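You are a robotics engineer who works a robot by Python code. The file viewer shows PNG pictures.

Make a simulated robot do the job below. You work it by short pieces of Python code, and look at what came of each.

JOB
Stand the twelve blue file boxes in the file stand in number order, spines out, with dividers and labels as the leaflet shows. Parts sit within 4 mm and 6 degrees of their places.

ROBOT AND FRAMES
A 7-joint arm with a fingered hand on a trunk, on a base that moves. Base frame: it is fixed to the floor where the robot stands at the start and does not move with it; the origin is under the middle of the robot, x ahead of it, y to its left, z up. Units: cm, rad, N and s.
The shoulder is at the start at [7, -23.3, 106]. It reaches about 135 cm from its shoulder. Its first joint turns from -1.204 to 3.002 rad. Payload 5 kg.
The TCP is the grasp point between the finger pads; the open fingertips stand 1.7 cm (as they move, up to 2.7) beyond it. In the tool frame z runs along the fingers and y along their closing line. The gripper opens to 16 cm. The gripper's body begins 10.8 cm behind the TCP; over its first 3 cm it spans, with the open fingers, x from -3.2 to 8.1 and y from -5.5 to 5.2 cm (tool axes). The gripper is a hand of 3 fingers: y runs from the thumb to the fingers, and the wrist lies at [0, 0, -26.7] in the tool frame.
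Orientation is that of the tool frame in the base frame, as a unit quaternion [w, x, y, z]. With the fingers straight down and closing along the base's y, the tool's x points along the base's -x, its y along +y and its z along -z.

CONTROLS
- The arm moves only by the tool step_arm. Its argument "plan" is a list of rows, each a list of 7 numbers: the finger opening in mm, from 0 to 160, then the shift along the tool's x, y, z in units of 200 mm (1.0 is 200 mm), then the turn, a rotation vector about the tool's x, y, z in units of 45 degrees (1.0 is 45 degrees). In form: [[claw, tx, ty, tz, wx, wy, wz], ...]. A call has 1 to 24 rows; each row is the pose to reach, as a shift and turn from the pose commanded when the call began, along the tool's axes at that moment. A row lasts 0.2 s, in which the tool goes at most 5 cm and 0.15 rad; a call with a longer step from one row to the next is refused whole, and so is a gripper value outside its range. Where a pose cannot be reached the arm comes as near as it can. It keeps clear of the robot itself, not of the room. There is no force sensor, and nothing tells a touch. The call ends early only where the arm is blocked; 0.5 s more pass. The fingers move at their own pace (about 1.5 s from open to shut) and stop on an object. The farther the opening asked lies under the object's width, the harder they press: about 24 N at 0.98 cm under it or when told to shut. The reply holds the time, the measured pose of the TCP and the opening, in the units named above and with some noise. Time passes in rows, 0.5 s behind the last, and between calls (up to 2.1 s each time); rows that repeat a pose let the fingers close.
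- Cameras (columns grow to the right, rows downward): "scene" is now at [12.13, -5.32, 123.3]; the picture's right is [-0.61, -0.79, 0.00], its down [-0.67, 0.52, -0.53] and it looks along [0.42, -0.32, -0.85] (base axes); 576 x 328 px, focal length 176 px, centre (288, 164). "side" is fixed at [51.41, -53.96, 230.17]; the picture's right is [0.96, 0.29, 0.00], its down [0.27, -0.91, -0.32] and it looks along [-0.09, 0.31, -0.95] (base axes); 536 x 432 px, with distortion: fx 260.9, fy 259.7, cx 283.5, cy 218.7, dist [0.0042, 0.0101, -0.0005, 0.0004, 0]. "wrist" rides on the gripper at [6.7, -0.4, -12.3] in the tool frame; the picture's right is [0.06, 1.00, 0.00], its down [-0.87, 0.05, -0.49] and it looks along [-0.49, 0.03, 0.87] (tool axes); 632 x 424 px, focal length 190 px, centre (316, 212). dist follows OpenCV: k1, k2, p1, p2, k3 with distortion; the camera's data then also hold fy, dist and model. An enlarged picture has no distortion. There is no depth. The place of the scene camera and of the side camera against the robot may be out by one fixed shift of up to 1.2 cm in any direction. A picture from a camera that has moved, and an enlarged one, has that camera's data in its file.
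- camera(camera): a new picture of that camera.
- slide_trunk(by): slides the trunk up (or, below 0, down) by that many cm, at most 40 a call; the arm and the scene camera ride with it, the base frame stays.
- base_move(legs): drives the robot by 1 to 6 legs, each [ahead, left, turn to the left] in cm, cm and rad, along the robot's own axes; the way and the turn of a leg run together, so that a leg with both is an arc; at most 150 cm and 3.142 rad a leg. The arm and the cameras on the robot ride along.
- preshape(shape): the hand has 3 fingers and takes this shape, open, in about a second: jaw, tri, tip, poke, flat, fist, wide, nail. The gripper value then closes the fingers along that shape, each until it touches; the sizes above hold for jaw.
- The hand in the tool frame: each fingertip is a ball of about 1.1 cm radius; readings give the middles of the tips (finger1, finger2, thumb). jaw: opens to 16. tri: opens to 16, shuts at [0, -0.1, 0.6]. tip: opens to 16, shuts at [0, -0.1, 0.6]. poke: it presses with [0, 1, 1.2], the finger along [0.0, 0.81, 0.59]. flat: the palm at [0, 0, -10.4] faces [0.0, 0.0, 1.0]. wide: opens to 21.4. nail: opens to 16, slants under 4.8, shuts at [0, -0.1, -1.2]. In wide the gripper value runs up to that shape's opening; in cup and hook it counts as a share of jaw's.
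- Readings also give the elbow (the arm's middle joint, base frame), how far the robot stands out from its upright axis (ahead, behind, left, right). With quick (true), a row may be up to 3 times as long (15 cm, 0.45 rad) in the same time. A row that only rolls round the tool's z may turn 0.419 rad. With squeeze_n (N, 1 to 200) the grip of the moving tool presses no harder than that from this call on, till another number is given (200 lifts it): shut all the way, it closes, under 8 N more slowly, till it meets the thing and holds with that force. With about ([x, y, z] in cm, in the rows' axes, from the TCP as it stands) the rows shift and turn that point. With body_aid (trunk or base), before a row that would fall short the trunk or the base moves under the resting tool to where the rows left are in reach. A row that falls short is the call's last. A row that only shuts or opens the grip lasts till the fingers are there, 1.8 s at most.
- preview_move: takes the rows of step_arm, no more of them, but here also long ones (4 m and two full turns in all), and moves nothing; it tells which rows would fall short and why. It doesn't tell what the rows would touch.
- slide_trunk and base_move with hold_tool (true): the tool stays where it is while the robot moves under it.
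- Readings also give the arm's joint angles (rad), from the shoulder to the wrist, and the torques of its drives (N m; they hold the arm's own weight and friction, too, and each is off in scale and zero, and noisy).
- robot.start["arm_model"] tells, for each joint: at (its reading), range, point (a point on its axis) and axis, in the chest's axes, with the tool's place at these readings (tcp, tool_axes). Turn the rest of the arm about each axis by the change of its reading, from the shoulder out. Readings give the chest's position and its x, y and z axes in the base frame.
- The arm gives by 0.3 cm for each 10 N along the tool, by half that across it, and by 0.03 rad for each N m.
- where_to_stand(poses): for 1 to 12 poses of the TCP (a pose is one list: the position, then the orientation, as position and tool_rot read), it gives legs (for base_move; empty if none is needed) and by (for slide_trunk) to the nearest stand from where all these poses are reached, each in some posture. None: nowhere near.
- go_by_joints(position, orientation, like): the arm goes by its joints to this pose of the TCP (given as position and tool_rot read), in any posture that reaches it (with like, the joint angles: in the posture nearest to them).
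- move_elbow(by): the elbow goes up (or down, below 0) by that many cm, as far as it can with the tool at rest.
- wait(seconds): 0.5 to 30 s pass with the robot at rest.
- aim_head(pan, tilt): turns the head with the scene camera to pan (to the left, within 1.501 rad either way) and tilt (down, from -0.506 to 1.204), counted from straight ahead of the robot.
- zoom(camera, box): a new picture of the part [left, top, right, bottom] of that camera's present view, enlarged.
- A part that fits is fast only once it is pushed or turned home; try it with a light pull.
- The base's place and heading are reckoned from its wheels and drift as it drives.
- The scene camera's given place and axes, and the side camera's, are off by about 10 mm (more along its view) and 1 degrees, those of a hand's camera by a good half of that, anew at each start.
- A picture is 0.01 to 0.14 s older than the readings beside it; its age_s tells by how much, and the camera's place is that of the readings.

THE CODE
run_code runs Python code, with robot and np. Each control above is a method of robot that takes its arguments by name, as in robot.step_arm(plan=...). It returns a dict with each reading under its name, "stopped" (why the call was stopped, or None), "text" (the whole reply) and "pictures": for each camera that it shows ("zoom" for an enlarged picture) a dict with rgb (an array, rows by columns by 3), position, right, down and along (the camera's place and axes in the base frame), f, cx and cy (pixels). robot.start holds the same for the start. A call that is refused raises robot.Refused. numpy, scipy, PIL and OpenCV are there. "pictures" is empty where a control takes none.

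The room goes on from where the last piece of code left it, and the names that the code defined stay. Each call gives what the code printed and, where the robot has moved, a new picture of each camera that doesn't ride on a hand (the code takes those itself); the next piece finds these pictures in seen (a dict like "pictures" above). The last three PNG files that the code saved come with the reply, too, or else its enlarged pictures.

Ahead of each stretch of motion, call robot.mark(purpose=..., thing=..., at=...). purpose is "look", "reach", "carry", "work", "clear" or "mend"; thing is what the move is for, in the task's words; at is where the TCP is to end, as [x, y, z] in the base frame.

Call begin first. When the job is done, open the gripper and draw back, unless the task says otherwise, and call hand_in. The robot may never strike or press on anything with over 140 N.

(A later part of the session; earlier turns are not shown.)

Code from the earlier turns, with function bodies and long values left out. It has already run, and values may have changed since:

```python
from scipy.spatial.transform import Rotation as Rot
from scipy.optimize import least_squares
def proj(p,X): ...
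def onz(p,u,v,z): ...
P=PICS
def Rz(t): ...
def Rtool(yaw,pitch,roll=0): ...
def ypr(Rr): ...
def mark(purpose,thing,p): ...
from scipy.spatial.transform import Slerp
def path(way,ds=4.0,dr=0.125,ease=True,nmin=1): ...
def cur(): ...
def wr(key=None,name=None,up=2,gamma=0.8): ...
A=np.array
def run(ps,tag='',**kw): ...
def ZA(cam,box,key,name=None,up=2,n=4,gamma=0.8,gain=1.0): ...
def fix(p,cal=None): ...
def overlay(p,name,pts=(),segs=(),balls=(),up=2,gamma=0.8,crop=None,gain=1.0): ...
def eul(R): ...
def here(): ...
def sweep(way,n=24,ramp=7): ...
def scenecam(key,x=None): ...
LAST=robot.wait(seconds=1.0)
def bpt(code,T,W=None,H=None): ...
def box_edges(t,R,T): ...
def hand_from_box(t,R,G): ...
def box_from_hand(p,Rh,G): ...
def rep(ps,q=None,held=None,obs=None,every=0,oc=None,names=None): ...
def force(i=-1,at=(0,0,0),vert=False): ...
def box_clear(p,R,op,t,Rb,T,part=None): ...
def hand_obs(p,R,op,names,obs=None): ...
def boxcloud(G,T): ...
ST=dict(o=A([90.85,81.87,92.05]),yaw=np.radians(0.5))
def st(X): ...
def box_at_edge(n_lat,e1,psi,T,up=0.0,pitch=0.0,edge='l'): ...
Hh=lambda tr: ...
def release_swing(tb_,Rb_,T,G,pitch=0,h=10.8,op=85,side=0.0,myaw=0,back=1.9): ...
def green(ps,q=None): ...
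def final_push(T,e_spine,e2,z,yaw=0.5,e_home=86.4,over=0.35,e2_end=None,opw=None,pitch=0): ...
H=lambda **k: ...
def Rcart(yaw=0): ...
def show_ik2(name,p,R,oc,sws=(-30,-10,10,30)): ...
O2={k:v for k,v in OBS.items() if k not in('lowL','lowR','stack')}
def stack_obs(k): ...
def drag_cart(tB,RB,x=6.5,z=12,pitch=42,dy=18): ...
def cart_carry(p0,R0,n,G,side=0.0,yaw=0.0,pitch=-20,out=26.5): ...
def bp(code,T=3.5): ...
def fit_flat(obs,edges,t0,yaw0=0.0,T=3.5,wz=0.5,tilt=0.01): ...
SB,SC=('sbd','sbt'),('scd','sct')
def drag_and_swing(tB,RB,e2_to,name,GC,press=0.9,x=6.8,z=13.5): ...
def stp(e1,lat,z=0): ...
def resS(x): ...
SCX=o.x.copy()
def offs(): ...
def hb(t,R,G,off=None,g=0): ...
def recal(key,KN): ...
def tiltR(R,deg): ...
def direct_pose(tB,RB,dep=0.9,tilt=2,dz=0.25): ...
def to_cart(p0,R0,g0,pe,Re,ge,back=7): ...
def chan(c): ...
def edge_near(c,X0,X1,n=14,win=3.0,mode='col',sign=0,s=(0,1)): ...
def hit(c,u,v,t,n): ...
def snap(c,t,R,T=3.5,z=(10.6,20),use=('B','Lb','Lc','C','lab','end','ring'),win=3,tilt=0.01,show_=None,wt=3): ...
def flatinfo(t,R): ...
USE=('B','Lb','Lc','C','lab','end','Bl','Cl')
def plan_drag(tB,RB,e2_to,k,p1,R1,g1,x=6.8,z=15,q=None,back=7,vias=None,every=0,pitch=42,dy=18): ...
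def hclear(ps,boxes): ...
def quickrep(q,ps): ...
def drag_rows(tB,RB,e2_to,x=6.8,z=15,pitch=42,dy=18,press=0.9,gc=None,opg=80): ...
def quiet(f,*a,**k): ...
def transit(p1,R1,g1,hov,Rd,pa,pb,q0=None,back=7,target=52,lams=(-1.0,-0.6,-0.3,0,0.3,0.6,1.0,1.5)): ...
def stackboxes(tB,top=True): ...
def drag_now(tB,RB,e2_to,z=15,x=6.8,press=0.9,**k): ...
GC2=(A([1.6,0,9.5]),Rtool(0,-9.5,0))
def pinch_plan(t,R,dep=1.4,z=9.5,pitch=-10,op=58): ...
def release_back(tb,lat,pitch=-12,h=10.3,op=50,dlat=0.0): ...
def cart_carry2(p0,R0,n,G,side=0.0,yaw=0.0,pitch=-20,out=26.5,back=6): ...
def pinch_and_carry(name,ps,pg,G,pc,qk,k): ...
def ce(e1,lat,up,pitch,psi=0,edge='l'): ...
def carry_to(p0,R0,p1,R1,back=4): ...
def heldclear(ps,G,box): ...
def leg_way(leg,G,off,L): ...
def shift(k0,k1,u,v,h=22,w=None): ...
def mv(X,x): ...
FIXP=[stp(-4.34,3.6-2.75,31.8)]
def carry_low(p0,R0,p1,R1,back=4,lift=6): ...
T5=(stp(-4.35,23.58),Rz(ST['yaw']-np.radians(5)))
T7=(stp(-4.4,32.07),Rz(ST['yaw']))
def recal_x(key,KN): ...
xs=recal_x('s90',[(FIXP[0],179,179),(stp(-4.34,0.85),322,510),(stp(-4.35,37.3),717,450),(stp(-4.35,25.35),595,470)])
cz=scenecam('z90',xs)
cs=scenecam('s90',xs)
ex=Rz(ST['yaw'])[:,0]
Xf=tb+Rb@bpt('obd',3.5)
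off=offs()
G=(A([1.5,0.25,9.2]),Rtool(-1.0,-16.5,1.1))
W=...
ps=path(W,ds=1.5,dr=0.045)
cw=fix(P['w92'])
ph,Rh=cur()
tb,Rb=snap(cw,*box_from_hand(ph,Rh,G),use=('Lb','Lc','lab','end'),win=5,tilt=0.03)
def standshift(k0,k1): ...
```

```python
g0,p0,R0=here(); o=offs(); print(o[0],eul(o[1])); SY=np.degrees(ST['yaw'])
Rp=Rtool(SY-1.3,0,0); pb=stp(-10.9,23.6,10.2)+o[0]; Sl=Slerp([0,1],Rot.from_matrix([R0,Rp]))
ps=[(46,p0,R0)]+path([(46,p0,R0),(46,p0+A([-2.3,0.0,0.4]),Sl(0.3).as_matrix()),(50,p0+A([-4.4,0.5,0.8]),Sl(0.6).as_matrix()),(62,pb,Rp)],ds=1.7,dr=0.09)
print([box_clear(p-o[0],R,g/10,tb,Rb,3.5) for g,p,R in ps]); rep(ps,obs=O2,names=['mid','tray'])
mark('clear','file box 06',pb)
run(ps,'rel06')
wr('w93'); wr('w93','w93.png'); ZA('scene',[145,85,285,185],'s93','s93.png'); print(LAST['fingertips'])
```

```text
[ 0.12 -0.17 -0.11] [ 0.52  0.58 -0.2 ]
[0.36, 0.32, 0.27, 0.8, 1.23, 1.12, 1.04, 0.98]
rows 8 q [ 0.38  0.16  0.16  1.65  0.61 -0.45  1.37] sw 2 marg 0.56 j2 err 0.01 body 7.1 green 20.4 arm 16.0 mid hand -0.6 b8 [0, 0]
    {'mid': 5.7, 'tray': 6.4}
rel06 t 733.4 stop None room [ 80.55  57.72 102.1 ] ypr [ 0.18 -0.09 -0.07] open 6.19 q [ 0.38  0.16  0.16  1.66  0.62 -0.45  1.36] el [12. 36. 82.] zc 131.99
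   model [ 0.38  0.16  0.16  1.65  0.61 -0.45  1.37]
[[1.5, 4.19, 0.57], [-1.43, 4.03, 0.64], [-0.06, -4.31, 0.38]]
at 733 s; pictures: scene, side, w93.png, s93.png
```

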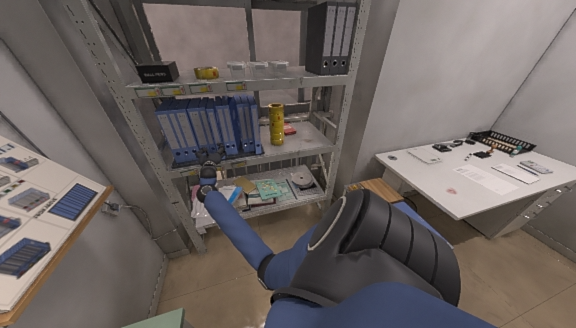

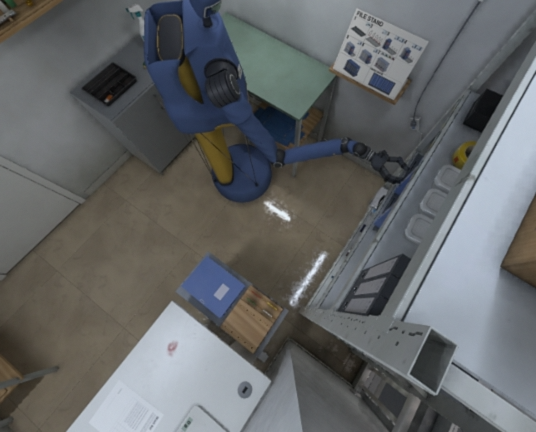

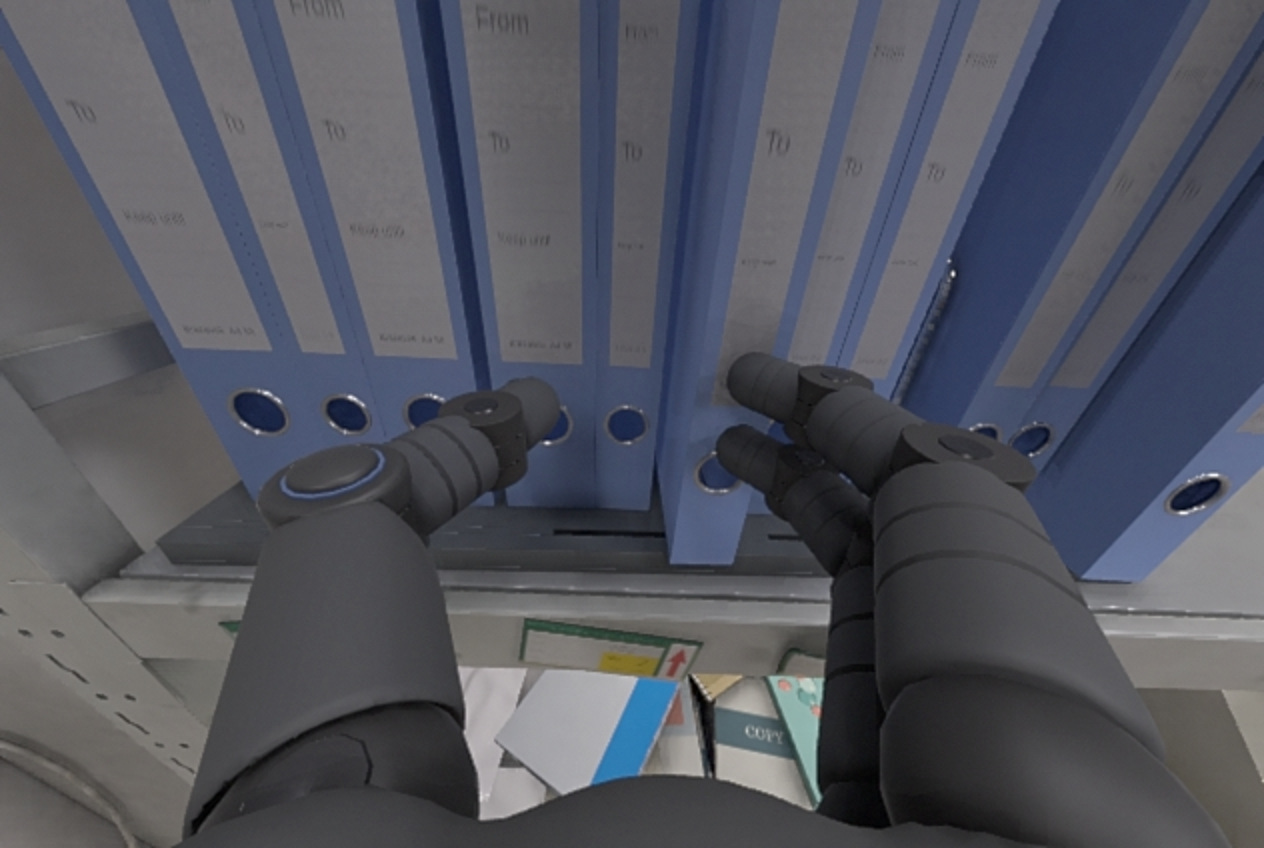

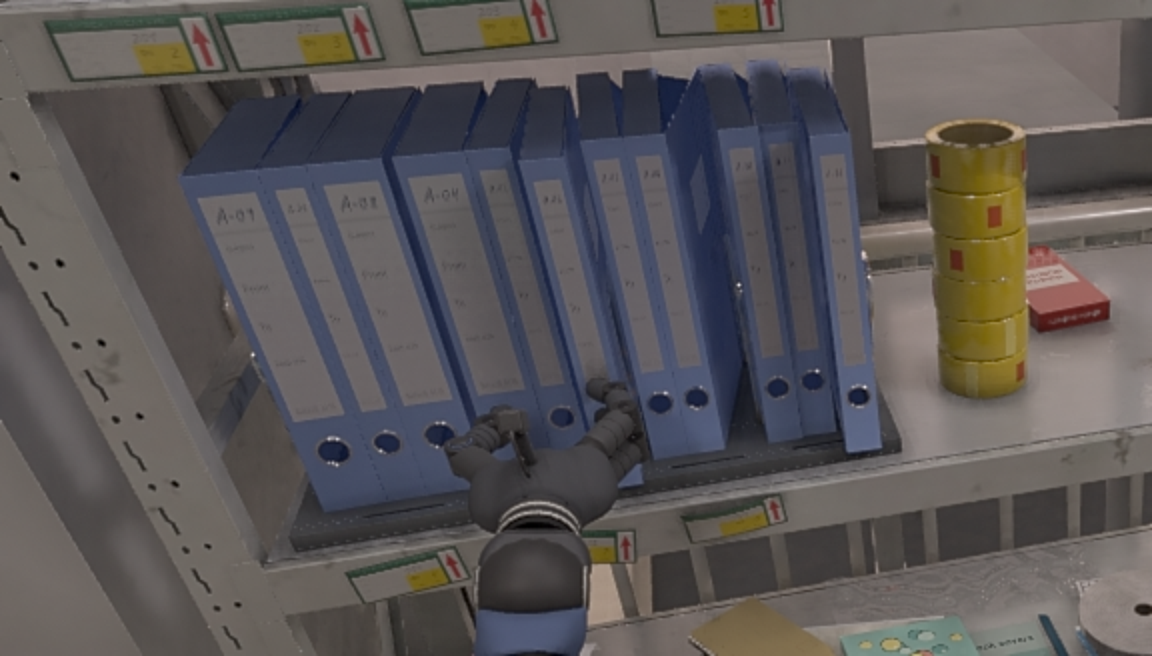

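```python
cw=fix(P['w93'])
for nm,(u,v) in dict(slot2L=(554,532),slot3L=(768,536),b04L=(508,505),b0405=(595,508),b05R=(648,510),b06L=(670,563),b06R=(733,565),b03R=(495,505)).items(): print(nm,st(onz(cw,u/2,v/2,92.05)))
c92=fix(P['w92'])
for nm,(u,v) in dict(slot1L=(84,616),slot1R=(248,619),slot3L=(732,630),b01L=(66,584),b0203=(257,587),b0405=(503,592),b05R=(574,594),b07L=(688,598),b0708=(761,599)).items(): print(nm,st(onz(c92,u/2,v/2,92.05)))
```

```text
slot2L [ -6.63 -19.54   0.  ]
slot3L [ -6.5  -32.33   0.  ]
b04L [ -4.43 -16.31   0.  ]
b0405 [ -4.47 -21.79   0.  ]
b05R [ -4.51 -25.18   0.  ]
b06L [ -8.69 -26.14   0.  ]
b06R [ -8.73 -29.61   0.  ]
b03R [ -4.47 -15.51   0.  ]
slot1L [-6.53 -4.77  0.  ]
slot1R [ -6.46 -11.65   0.  ]
slot3L [ -6.37 -32.37   0.  ]
b01L [-4.51 -1.07  0.  ]
b0203 [ -4.37 -10.01   0.  ]
b0405 [ -4.26 -21.8    0.  ]
b05R [ -4.28 -25.24   0.  ]
b07L [ -4.35 -30.76   0.  ]
b0708 [ -4.28 -34.31   0.  ]
at 733 s; pictures: none, as the robot has not moved
```

```python
xs=recal_x('s93',[(FIXP[0],181,178),(stp(-4.34,0.85),324,509),(stp(-4.35,37.8),725,449),(stp(-4.35,30.8),652,459)])
ZA('scene',[200,91,230,108],'z93','z93.png')
cz=scenecam('z93',xs)
overlay(cz,'o93.png',segs=[(stp(15,29.7,31.8),stp(-8,29.7,31.8)),(stp(15,30.3,31.8),stp(-8,30.3,31.8)),(stp(15,22,31.8),stp(15,36,31.8)),(stp(19.66,22,31.8),stp(19.66,36,31.8))])
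```

```text
at 733 s; pictures: z93.png, o93.png
```

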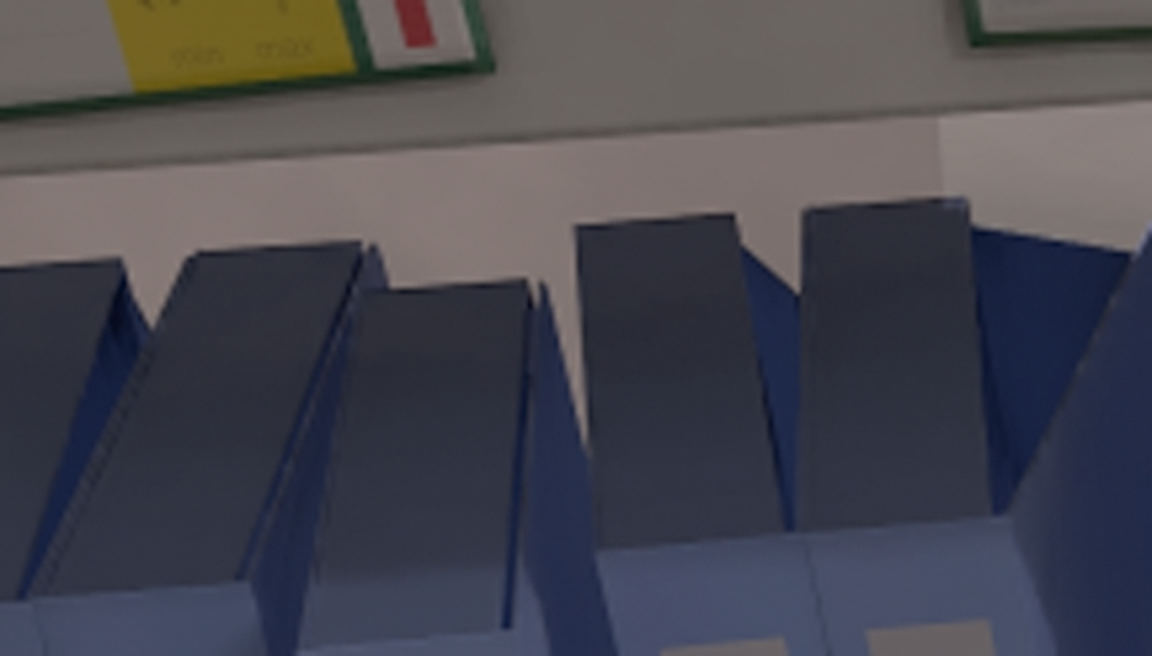

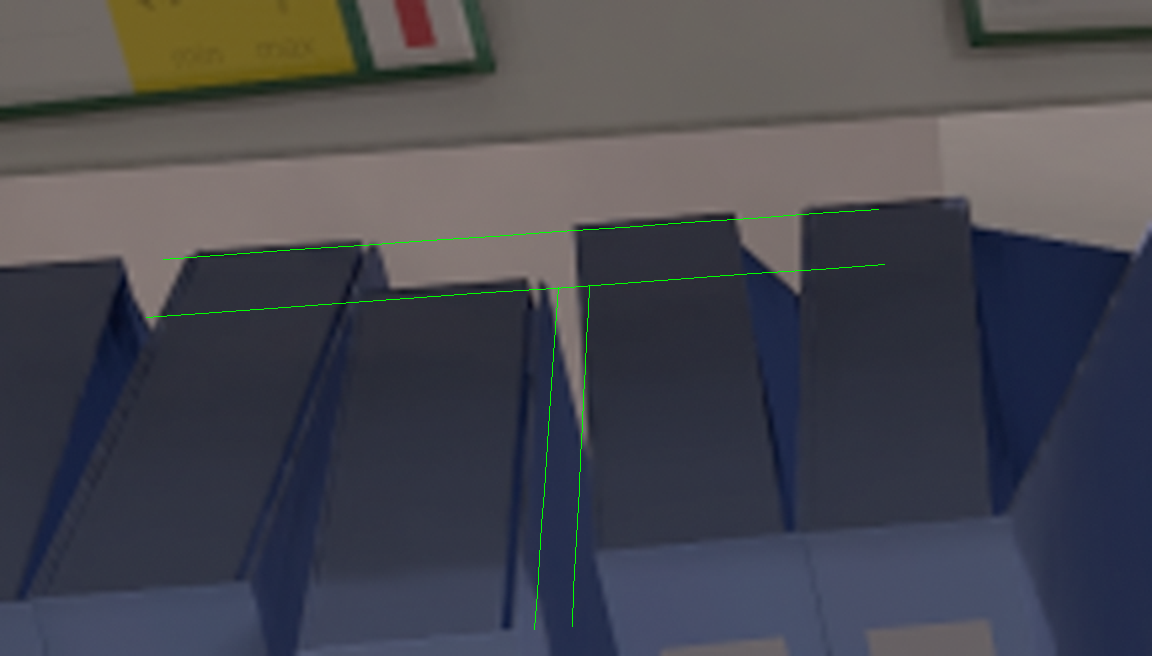

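```python
g0,p0,R0=here(); o=offs(); print(o[0])
pB=stp(-5.72,23.65,10.2)+o[0]; pC=stp(-5.72,23.97,10.2)+o[0]
ps=path([here(),(62,pB,R0)],ds=1.0)+[(62,pB,R0),(58.6,(pB+pC)/2,R0),(55.2,pC,R0),(55.2,pC,R0)]
mark('work','file boxes 04 to 06',pC)
run(ps,'push06')
print(force(-1),LAST['fingertips']); wr('w94'); wr('w94','w94.png'); ZA('scene',[145,85,285,185],'s94','s94.png'); standshift('s93','s94')
```

```text
[-0.06 -0.1   0.04]
push06 t 736.1 stop None room [ 85.25  57.46 102.25] ypr [ 0.35 -0.15  0.1 ] open 5.39 q [ 0.44  0.19  0.17  1.55  0.56 -0.43  1.42] el [16. 37. 84.] zc 131.88
   model [ 0.45  0.19  0.18  1.53  0.56 -0.42  1.42]
(array([-12.2,  -2.6,   0.7]), array([3. , 0.8, 0.7]), array([ 3.1,  0.7,  1.1, -3.3, -0.7, -0.2, -0.1])) [[1.46, 3.84, 0.58], [-1.38, 3.82, 0.63], [0.07, -3.79, 0.51]]
shelfL (array([0.5, 0.1]), 0.98); shelfR (array([ 2., -0.]), 0.99); cornerL (array([1. , 0.2]), 0.97); cornerR (array([0.1, 0.2]), 0.99); ring1 (array([0.5, 0.1]), 0.91); ring4 (array([ 9, -9]), 0.08); ring10 (array([0.5, 0.2]), 0.92);
at 736 s; pictures: scene, side, w94.png, s94.png
```

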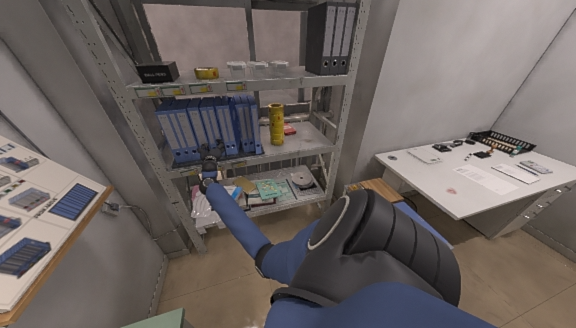

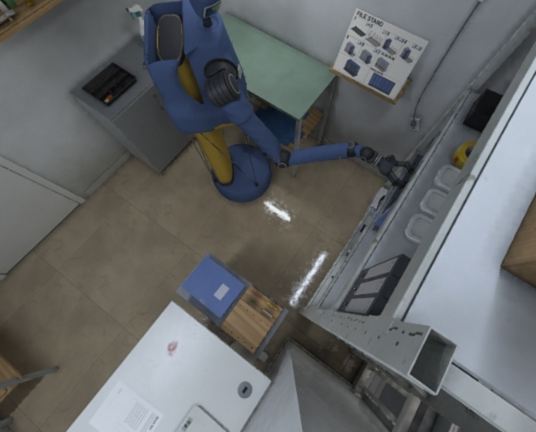

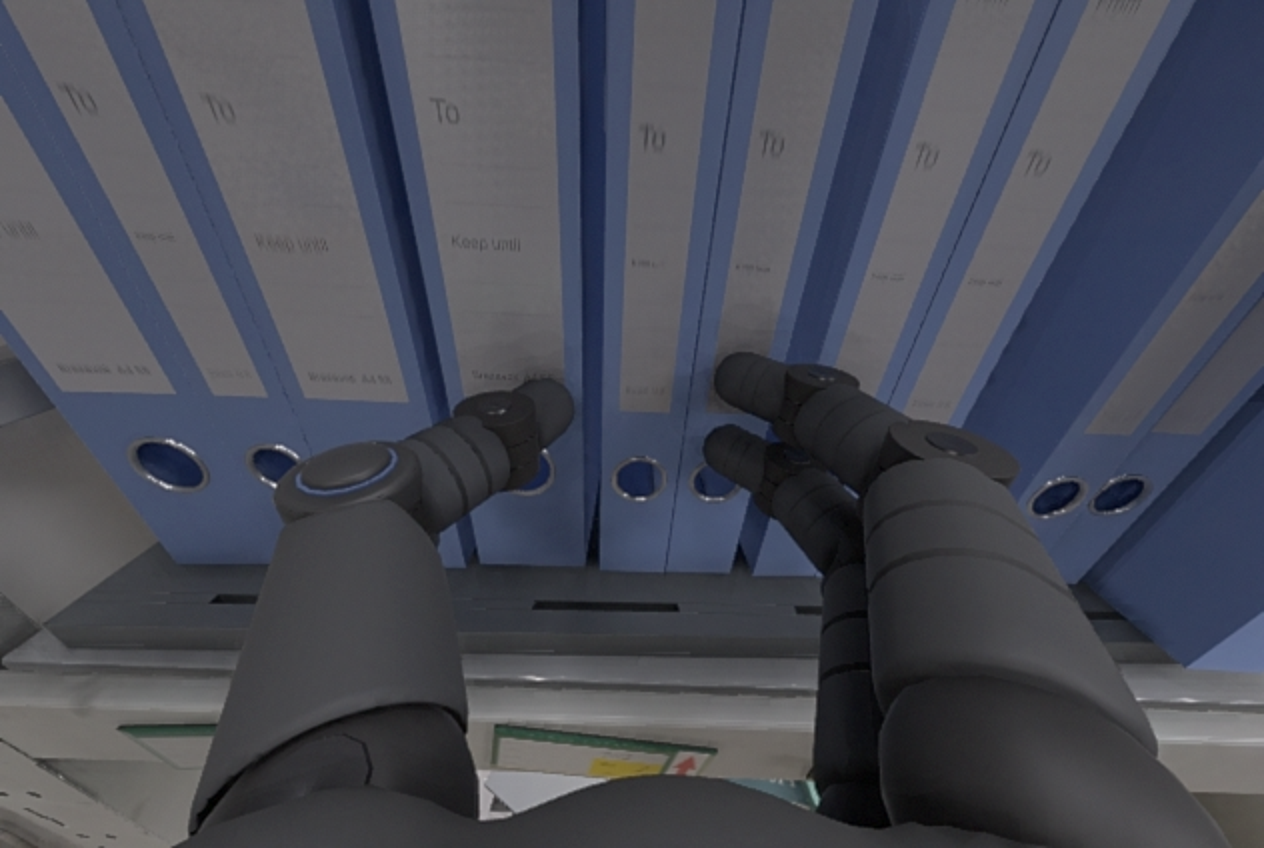

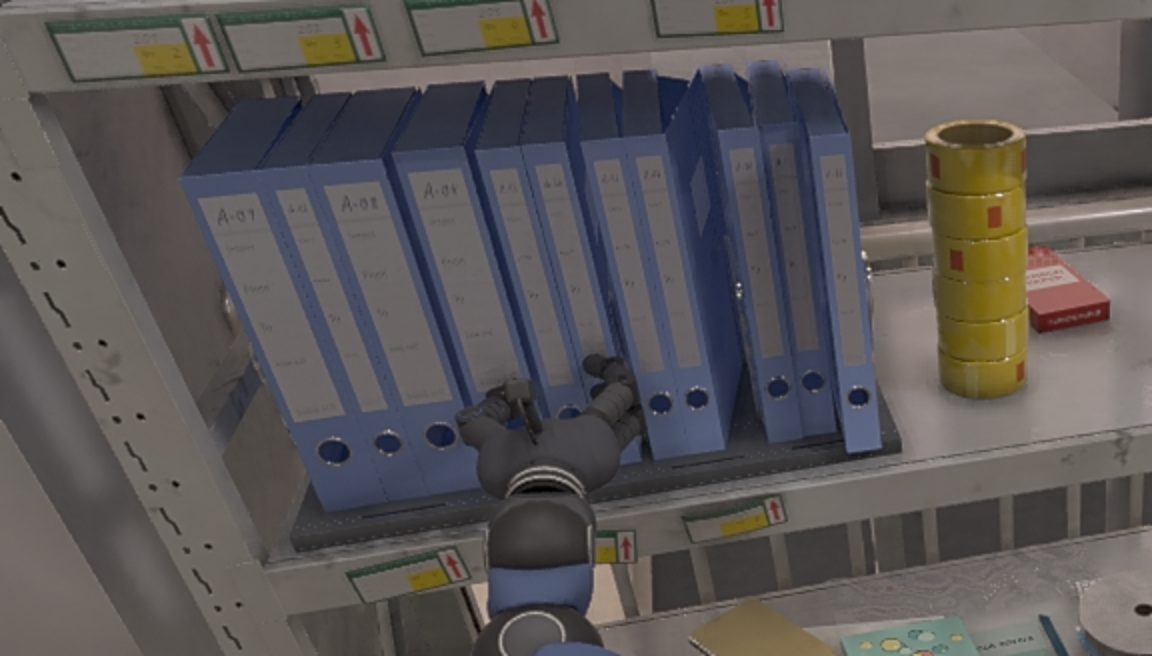

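```python
cw=fix(P['w94']); ex=Rz(ST['yaw'])[:,0]
for nm,(u,v) in dict(slot2L=(534,605),slot2R=(678,607),slot3L=(795,610),b05L=(600,571),b0506=(666,572),b06R=(731,574),b07L=(751,575),b03R=(466,568)).items(): print(nm,st(onz(cw,u/2,v/2,92.05)))
for nm,(u,v) in dict(b04L=(480,563),b04R=(586,566),b04Lt=(369,2),b04Rt=(579,2),b05Lt=(606,2),b0506t=(743,2),b06Rt=(878,2),b03Rt=(330,2)).items(): print(nm,st(hit(cw,u,v,stp(-4.38,0),ex)))
```

```text
slot2L [ -6.54 -19.63   0.  ]
slot2R [ -6.45 -26.65   0.  ]
slot3L [ -6.46 -32.51   0.  ]
b05L [ -4.44 -22.69   0.  ]
b0506 [ -4.39 -26.24   0.  ]
b06R [ -4.4  -29.79   0.  ]
b07L [ -4.42 -30.88   0.  ]
b03R [ -4.49 -15.65   0.  ]
b04L [ -4.38 -16.38   0.28]
b04R [ -4.38 -21.94   0.28]
b04Lt [ -4.38 -16.39  21.17]
b04Rt [ -4.38 -21.8   21.51]
b05Lt [ -4.38 -22.5   21.55]
b0506t [ -4.38 -26.06  21.77]
b06Rt [ -4.38 -29.6   21.98]
b03Rt [ -4.38 -15.39  21.11]
at 736 s; pictures: none, as the robot has not moved
```

```python
g0,p0,R0=here()
tB=A([9.0,-39.35,57.6]); RB=Rcart(1.3); OFFC=A([0.3,-0.2,-0.2])
hov,Rd,pa,pb,tP=drag_rows(tB,RB,-32.7,z=15.5,x=7.8,dy=17,gc=GC2,pitch=54,opg=66)
pc,qk,qb=transit(p0,R0,56,hov,Rd,pa,pb,back=9,target=50)
SBX=[O2['cart'],O2['rack']]
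print(hclear(pc,SBX+[([8,-64,56],[42,-39.0,59.4])])[-9:].round(1),hclear(pa,SBX).round(1),hclear(pb,SBX).round(1))
print(hclear(pc[:12],[O2['b12']]).round(1))
rep(pc,obs=O2,names=['mid','postR','tape','rack'])
```

```text
-1.0 True {'sw': 33, 'marg': 0.22, 'j': 5, 'body': 4.9, 'err': 0.04, 'arm': 14.8} {'sw': 53, 'marg': 0.15, 'j': 5, 'body': 4.0, 'err': 0.03, 'arm': 17.5} [-0.51  0.04  0.67  1.41  1.32 -0.33  0.59]
[16.1 12.4  9.6  7.2  5.4  3.6  2.4  1.9  1.9] [1.9 1.9 1.9 2.3 2.3 2.3 2.3 2.3 2.3] [3.4 5.  5.5 5.9 5.5 4.8 4.2 3.9 3.7 3.6]
[18.2 18.5 19.4 20.9 18.4 14.4 13.1 10.2 11.2 14.8 19.5 24.8]
rows 24 q [-0.42  0.04  1.43  1.64 -0.07 -1.11  0.77] sw 33 marg 0.22 j5 err 0.04 body 4.9 green 14.8 arm 14.8 green hand -1.8 cart [23, 1]
    {'mid': 9.3, 'postR': 29.7, 'tape': 22.0, 'rack': 8.3}
at 736 s; pictures: none, as the robot has not moved
```

```python
mark('reach','file box 09',hov)
run(pc,'to09',quick=qk)
wr('w95'); wr('w95','w95.png'); print(here()[1],offs()[0])
ZA('scene',[145,85,285,185],'s95','s95.png'); ZA('scene',[165,91,250,116],'z95','z95.png')
```

```text
to09 t 741.9 stop None room [ 22.47 -39.54  57.71] ypr [-71.75  53.89 -89.88] open 16.0 q [-0.38  0.03  1.46  1.66 -0.02 -1.12  0.68] el [-23.   9.  80.] zc 131.99
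   model [-0.42  0.04  1.43  1.64 -0.07 -1.11  0.77]
[ 22.55 -39.67  57.54] [ 0.08 -0.13 -0.17]
at 742 s; pictures: scene, side, w95.png, s95.png, z95.png
```

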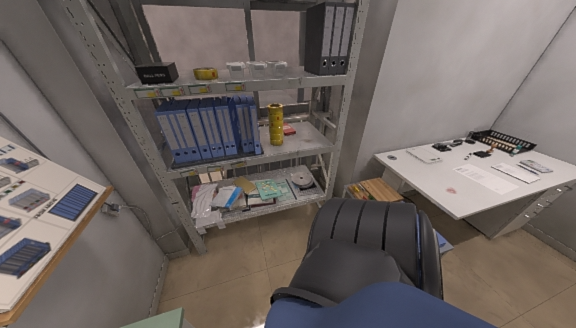

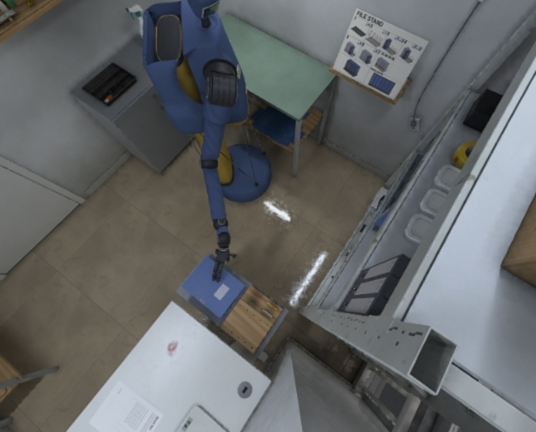

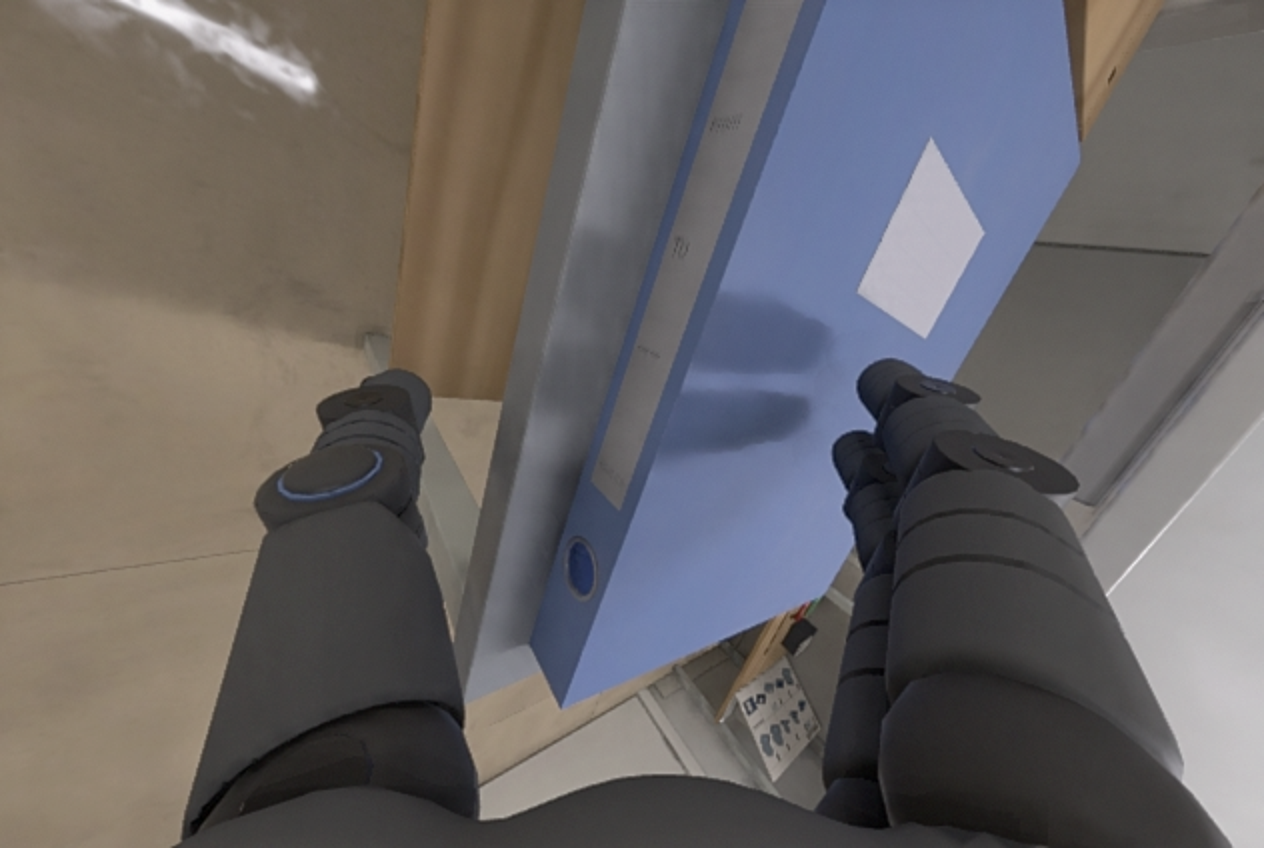

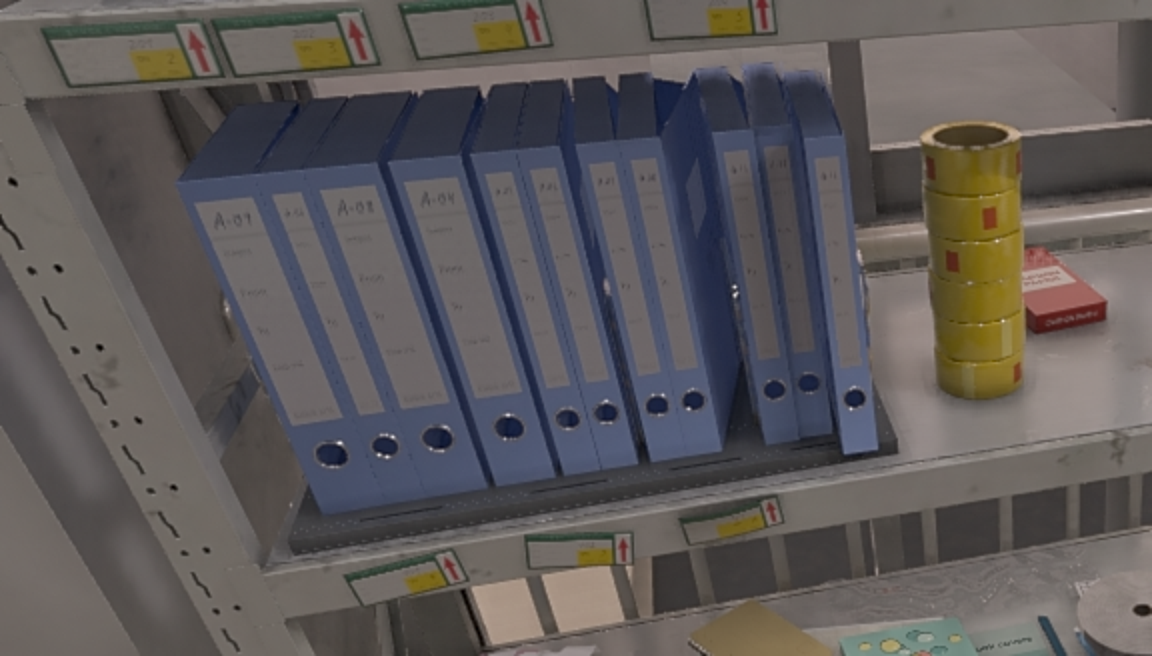

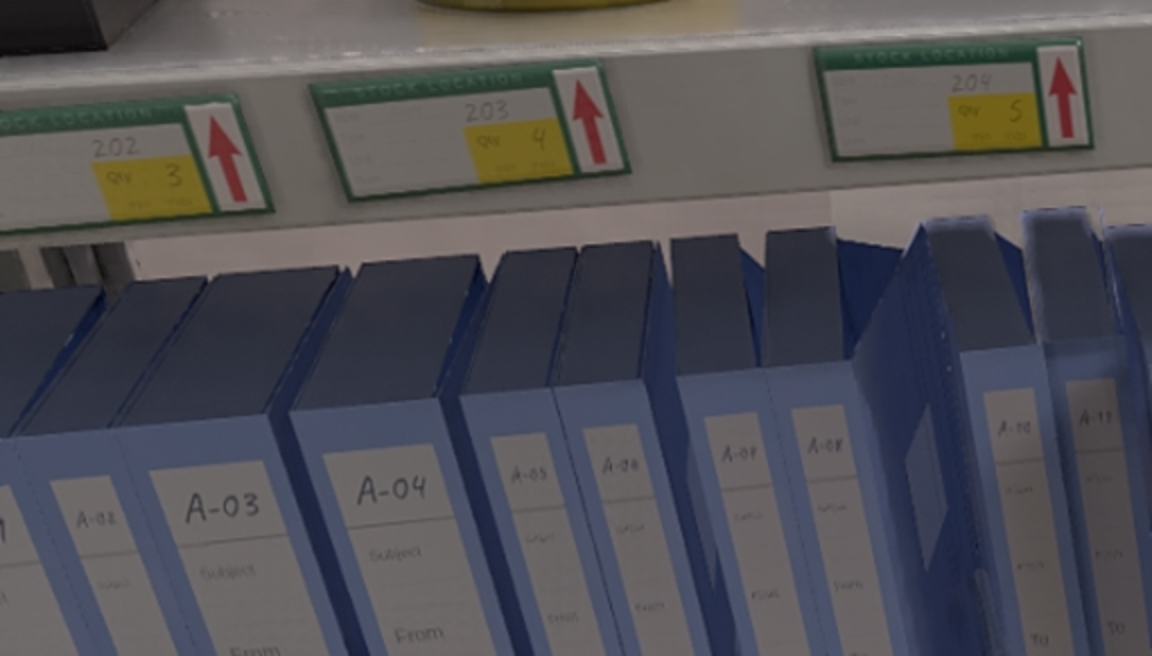

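```python
cw=fix(P['w95'])
t,R=fit_flat([(cw,'scd',563,709),(cw,'sbd',528,642),(cw,'ring',581,568),(cw,'lab',605,497),(cw,'ocd',821,597),(cw,'oct',1079,162)],[(cw,SC,825,0)],A([9,-39.35,57.6]),1.3,wz=0.3)
t,R=snap(cw,t,R,use=('Lb','Lc','lab','end'),z=(10.6,22)); print(flatinfo(t,R))
print([onz(cw,u/2,v/2,55.8).round(1) for u,v in ((621,0),(545,350),(466,698))])
OFFC=offs()[0]
tB=A([t[0],t[1],57.55]); RB=Rcart(1.3)
def stackboxes(tB,top=True): return [O2['cart'],O2['rack']]
pa,pb,tP=drag_now(tB,RB,-32.7,z=15.5,x=7.8,dy=17,gc=GC2,pitch=54,opg=66)
```

```text
flat [  8.94 -39.23  57.52] yaw 0.3 tilt [-2.9 -0.8] res 6.1
snap [  8.69 -39.39  57.22] n 24 med 0.16 bad 0
(array([ 18.19, -39.37,  57.35]), array([ 0.1, -0.7,  0.9]))
[array([ 33.1, -35.9,  55.8]), array([ 23.8, -36.2,  55.8]), array([  6.8, -36.5,  55.8])]
{'sw': 46, 'marg': 0.22, 'j': 5, 'body': 3.7, 'err': 0.03, 'arm': 17.5} 9 10
[1.9 1.9 1.9 2.3 2.3 2.3 2.3 2.3 2.3] [3.4 5.  5.5 5.9 5.3 4.6 4.1 3.7 3.5 3.5] [0.15, 1.74, 2.29, 2.63, 2.78, 2.74, 2.55, 2.22, 1.9, 1.76]
at 742 s; pictures: none, as the robot has not moved
```

```python
pa,pb,tP=drag_now(tB,RB,-33.0,z=15.5,x=7.8,dy=17,gc=GC2,pitch=54,opg=68)
mark('work','file box 09',pa[-1][1])
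if run(pa+pb,'drag09'):
    wr('w96'); wr('w96'); print(here()[1],offs()[0],tP)
    cw=fix(P['w96']); t,R=snap(cw,tP+A([0,0.6,0.15]),RB,use=USE,win=5,show_='o96.png'); print(flatinfo(t,R))
    ps,G,pg,Rg=pinch_plan(t,R,dep=1.35,op=52)
    print(hand_obs(pg,Rg,5.2,['cart'],O2),hclear([(g,p-offs()[0],R_) for g,p,R_ in ps[:-1]],[O2['cart']]).round(1))
```

```text
{'sw': 46, 'marg': 0.23, 'j': 5, 'body': 3.7, 'err': 0.03, 'arm': 17.5} 9 10
[1.9 1.9 1.9 2.3 2.3 2.3 2.3 2.3 2.3] [3.4 5.  5.5 5.8 5.  4.3 3.8 3.4 3.3 3.2] [0.15, 1.75, 2.31, 2.66, 2.81, 2.79, 2.62, 2.3, 2.0, 1.85]
drag09 t 746.2 stop None room [ 17.25 -31.29  57.87] ypr [-78.67   4.12 -90.4 ] open 7.07 q [-0.46 -0.02  0.78  1.44  1.24 -0.25  0.54] el [-27.  10.  80.] zc 131.97
   model [-0.46 -0.01  0.78  1.43  1.24 -0.25  0.54]
[ 17.67 -31.39  57.58] [ 0.41 -0.1  -0.29] [  8.69 -33.22  57.55]
snap [  8.52 -32.83  57.53] n 54 med 0.38 bad 6
(array([ 18.02, -32.85,  57.53]), array([-0.1, -0. , -0.1]))
{'sw': 43, 'marg': 0.22, 'j': 5, 'body': 4.1, 'err': 0.0, 'arm': 22.4} [ 18.01 -34.2   57.53] [-80.1   0.  -90. ]
{'cart': 0.1} [2.7 1.5 0.5 0.1]
at 746 s; pictures: scene, side, o96.png
```

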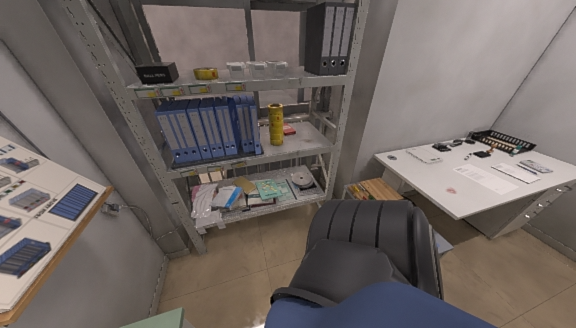

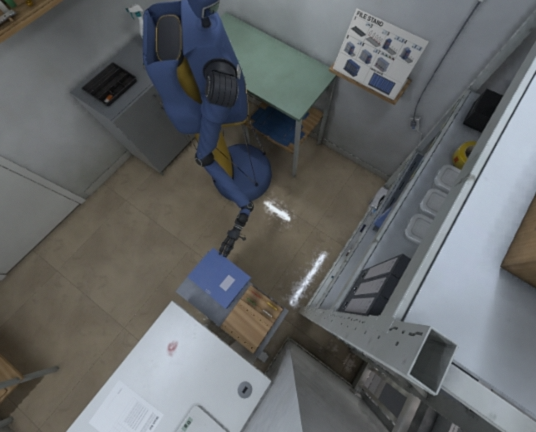

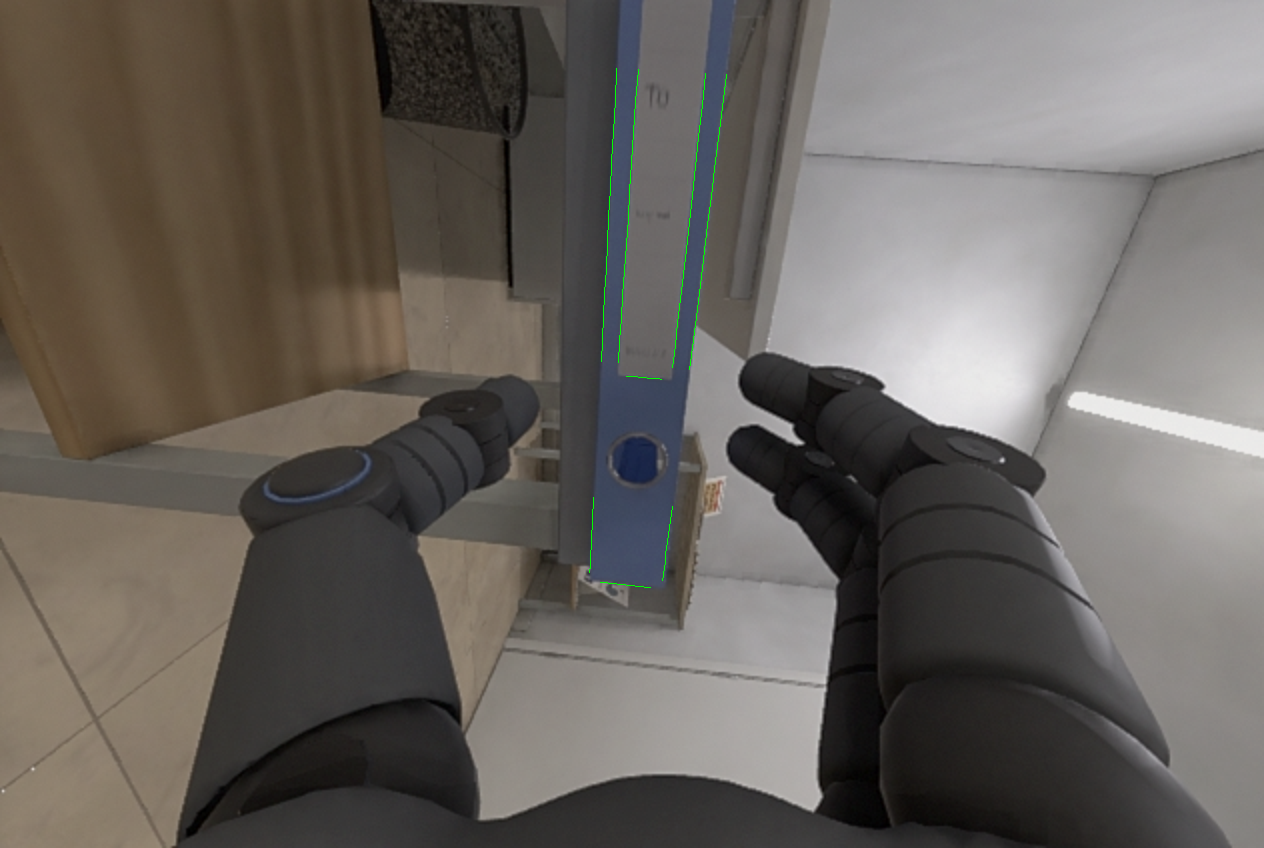

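```python
ps,G,pg,Rg=pinch_plan(t,R,dep=1.3,op=52)
q1=quickrep(A(LAST['joint angles']),ps)[0]
Gs=(A([1.45,0.1,9.15]),Rtool(-1.3,-15.3,0.9))
p1,R1=hand_from_box(*box_at_edge(38.9,-7.6,13,3.5,up=6.6,pitch=-14),Gs); print(p1,ypr(R1))
way=carry_low(ps[-1][1],ps[-1][2],p1,R1,back=9,lift=8); pc,qk=sweep(way,24,7)
q2=rep(pc,q=q1,held=boxcloud(G,3.5),obs=O2,names=['b12','b10','b8','up','mid','postR','tape','cart','rack'],every=4)
print(heldclear(pc,G,([42,-66,56],[68,-37,58.6]))[:10],heldclear(pc,G,O2['rack'])[:10],heldclear(pc,Gs,O2['b12'])[-10:],heldclear(pc,Gs,O2['b10'])[-6:],heldclear(pc,G,O2['desk']).min())
```

```text
{'sw': 43, 'marg': 0.22, 'j': 5, 'body': 4.1, 'err': 0.0, 'arm': 22.5} [ 18.01 -34.15  57.53] [-80.1   0.  -90. ]
[ 61.21  34.9  102.07] [ 13.21 -29.3    1.26]
sweep: max step 5.9 0.19
rows 24 q [-0.27  0.34  0.31  1.96  0.44  0.16  1.89] sw 31 marg 0.16 j5 err 0.01 body 4.2 green 35.9 arm 22.5 cart hand -0.3 cart [0, 1]
    {'b12': 1.7, 'b10': 1.5, 'b8': 2.5, 'up': 5.2, 'mid': 7.9, 'postR': 16.2, 'tape': 15.4, 'cart': -0.3, 'rack': 2.8}
    [ 18. -34.  57.] [-80.  -0. -90.] [-0.41  0.03  0.83  1.31  1.24 -0.16  0.59] [-23.   9.  80.] 43
    [ 21. -30.  66.] [-76.  -9. -86.] [-0.43 -0.    0.8   1.47  1.3  -0.03  0.54] [-25.  10.  80.] 42
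    [ 36. -18.  75.] [-50. -17. -65.] [-0.49  0.04  0.65  1.66  1.1   0.17  0.85] [-26.   7.  81.] 42
    [44. -1. 87.] [-25. -30. -41.] [-0.53  0.1   0.52  1.82  0.91  0.38  1.23] [-25.   3.  82.] 42
    [50. 19. 98.] [ -5. -28. -19.] [-0.5   0.2   0.39  2.07  0.67  0.21  1.49] [-20.   1.  82.] 36
    [ 59.  33. 102.] [ 11. -29.  -1.] [-0.31  0.32  0.32  1.99  0.48  0.16  1.83] [-8.  4. 80.] 31
[ 1.3  1.3  1.2  4.3  9.1 12.4 14.4 15.3 15.1 17.8] [ 3.3  3.3  3.1  2.7  6.4  9.9 12.  13.4 13.  15. ] [21.  17.4 14.6  8.8  4.9  2.2  3.8  5.8  6.5  6.6] [8.6 5.7 3.7 2.6 2.1 2. ] 11.1
at 746 s; pictures: none, as the robot has not moved
```

```python
p0,R0=ps[-1][1],ps[-1][2]; y0=ypr(R0)[0]; y1,pt1,_=ypr(R1)
way=[(0,p0,R0),(0,p0+A([-0.2,1.5,4]),Rtool(y0,-4,-89)),(0,p0+A([1.5,4,10]),Rtool(y0+2,-9,-86)),(0,p0+A([11,10,15]),Rtool(-62,-15,-77)),(0,A([42,-1,87]),Rtool(-26,-30,-42)),(0,A([50.5,27.5,100]),Rtool(y1-8,pt1,-8)),(0,p1,R1)]
pc,qk=sweep(way,24,7)
q2=rep(pc,q=q1,held=boxcloud(G,3.5),obs=O2,names=['b12','b10','b8','up','mid','postR','tape','rack'])
print(heldclear(pc,G,([42,-66,56],[68,-37,58.6]))[:10],heldclear(pc,G,O2['rack'])[:10],heldclear(pc,Gs,O2['b12'])[-10:],heldclear(pc,Gs,O2['b10'])[-6:],heldclear(pc,G,O2['desk']).min())
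```

```text
sweep: max step 6.0 0.196
rows 24 q [-0.27  0.34  0.31  1.96  0.45  0.16  1.9 ] sw 31 marg 0.14 j5 err 0.01 body 3.9 green 34.7 arm 22.5 cart hand -0.3 cart [0, 1]
    {'b12': 3.6, 'b10': 1.5, 'b8': 2.5, 'up': 5.2, 'mid': 8.4, 'postR': 17.4, 'tape': 18.7, 'rack': 3.3}
[ 1.3  1.4  1.5  4.6  9.9 13.8 16.  17.4 17.1 19.3] [ 3.3  3.4  3.4  3.5  7.1 11.3 13.9 15.5 15.1 16.5] [22.  19.3 16.  10.3  7.2  4.1  4.8  6.1  6.5  6.6] [11.   7.1  4.5  2.8  2.2  2. ] 11.1
at 746 s; pictures: none, as the robot has not moved
```

```python
G,tb,Rb=pinch_and_carry('file box 09',ps,pg,G,pc,qk,97)
```

```text
pinch t 749.1 stop None room [ 18.15 -34.22  57.3 ] ypr [-80.35  -0.07 -89.91] open 3.33 q [-0.43  0.03  0.81  1.32  1.26 -0.18  0.6 ] el [-24.   9.  80.] zc 131.96
   model [-0.41  0.03  0.83  1.3   1.24 -0.17  0.59]
snap [  8.3  -32.79  57.48] n 33 med 0.41 bad 7
[1.28 0.21 9.88] [ -0.1  -10.55  -0.07]
carry t 755.1 stop None room [ 61.01  35.04 102.05] ypr [ 13.26 -29.13   1.15] open 3.16 q [-0.26  0.29  0.35  1.98  0.38  0.16  1.87] el [-7.  7. 80.] zc 131.87
   model [-0.27  0.35  0.3   1.96  0.46  0.16  1.9 ]
[ 61.21  34.9  102.07] [ 13.21 -29.3    1.26]
snap [62.14 34.87 92.29] n 54 med 0.41 bad 15
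[1.23 0.47 9.74] [  0.39 -15.73   0.93]
at 755 s; pictures: scene, side, w97.png, w98.png, s98.png
```

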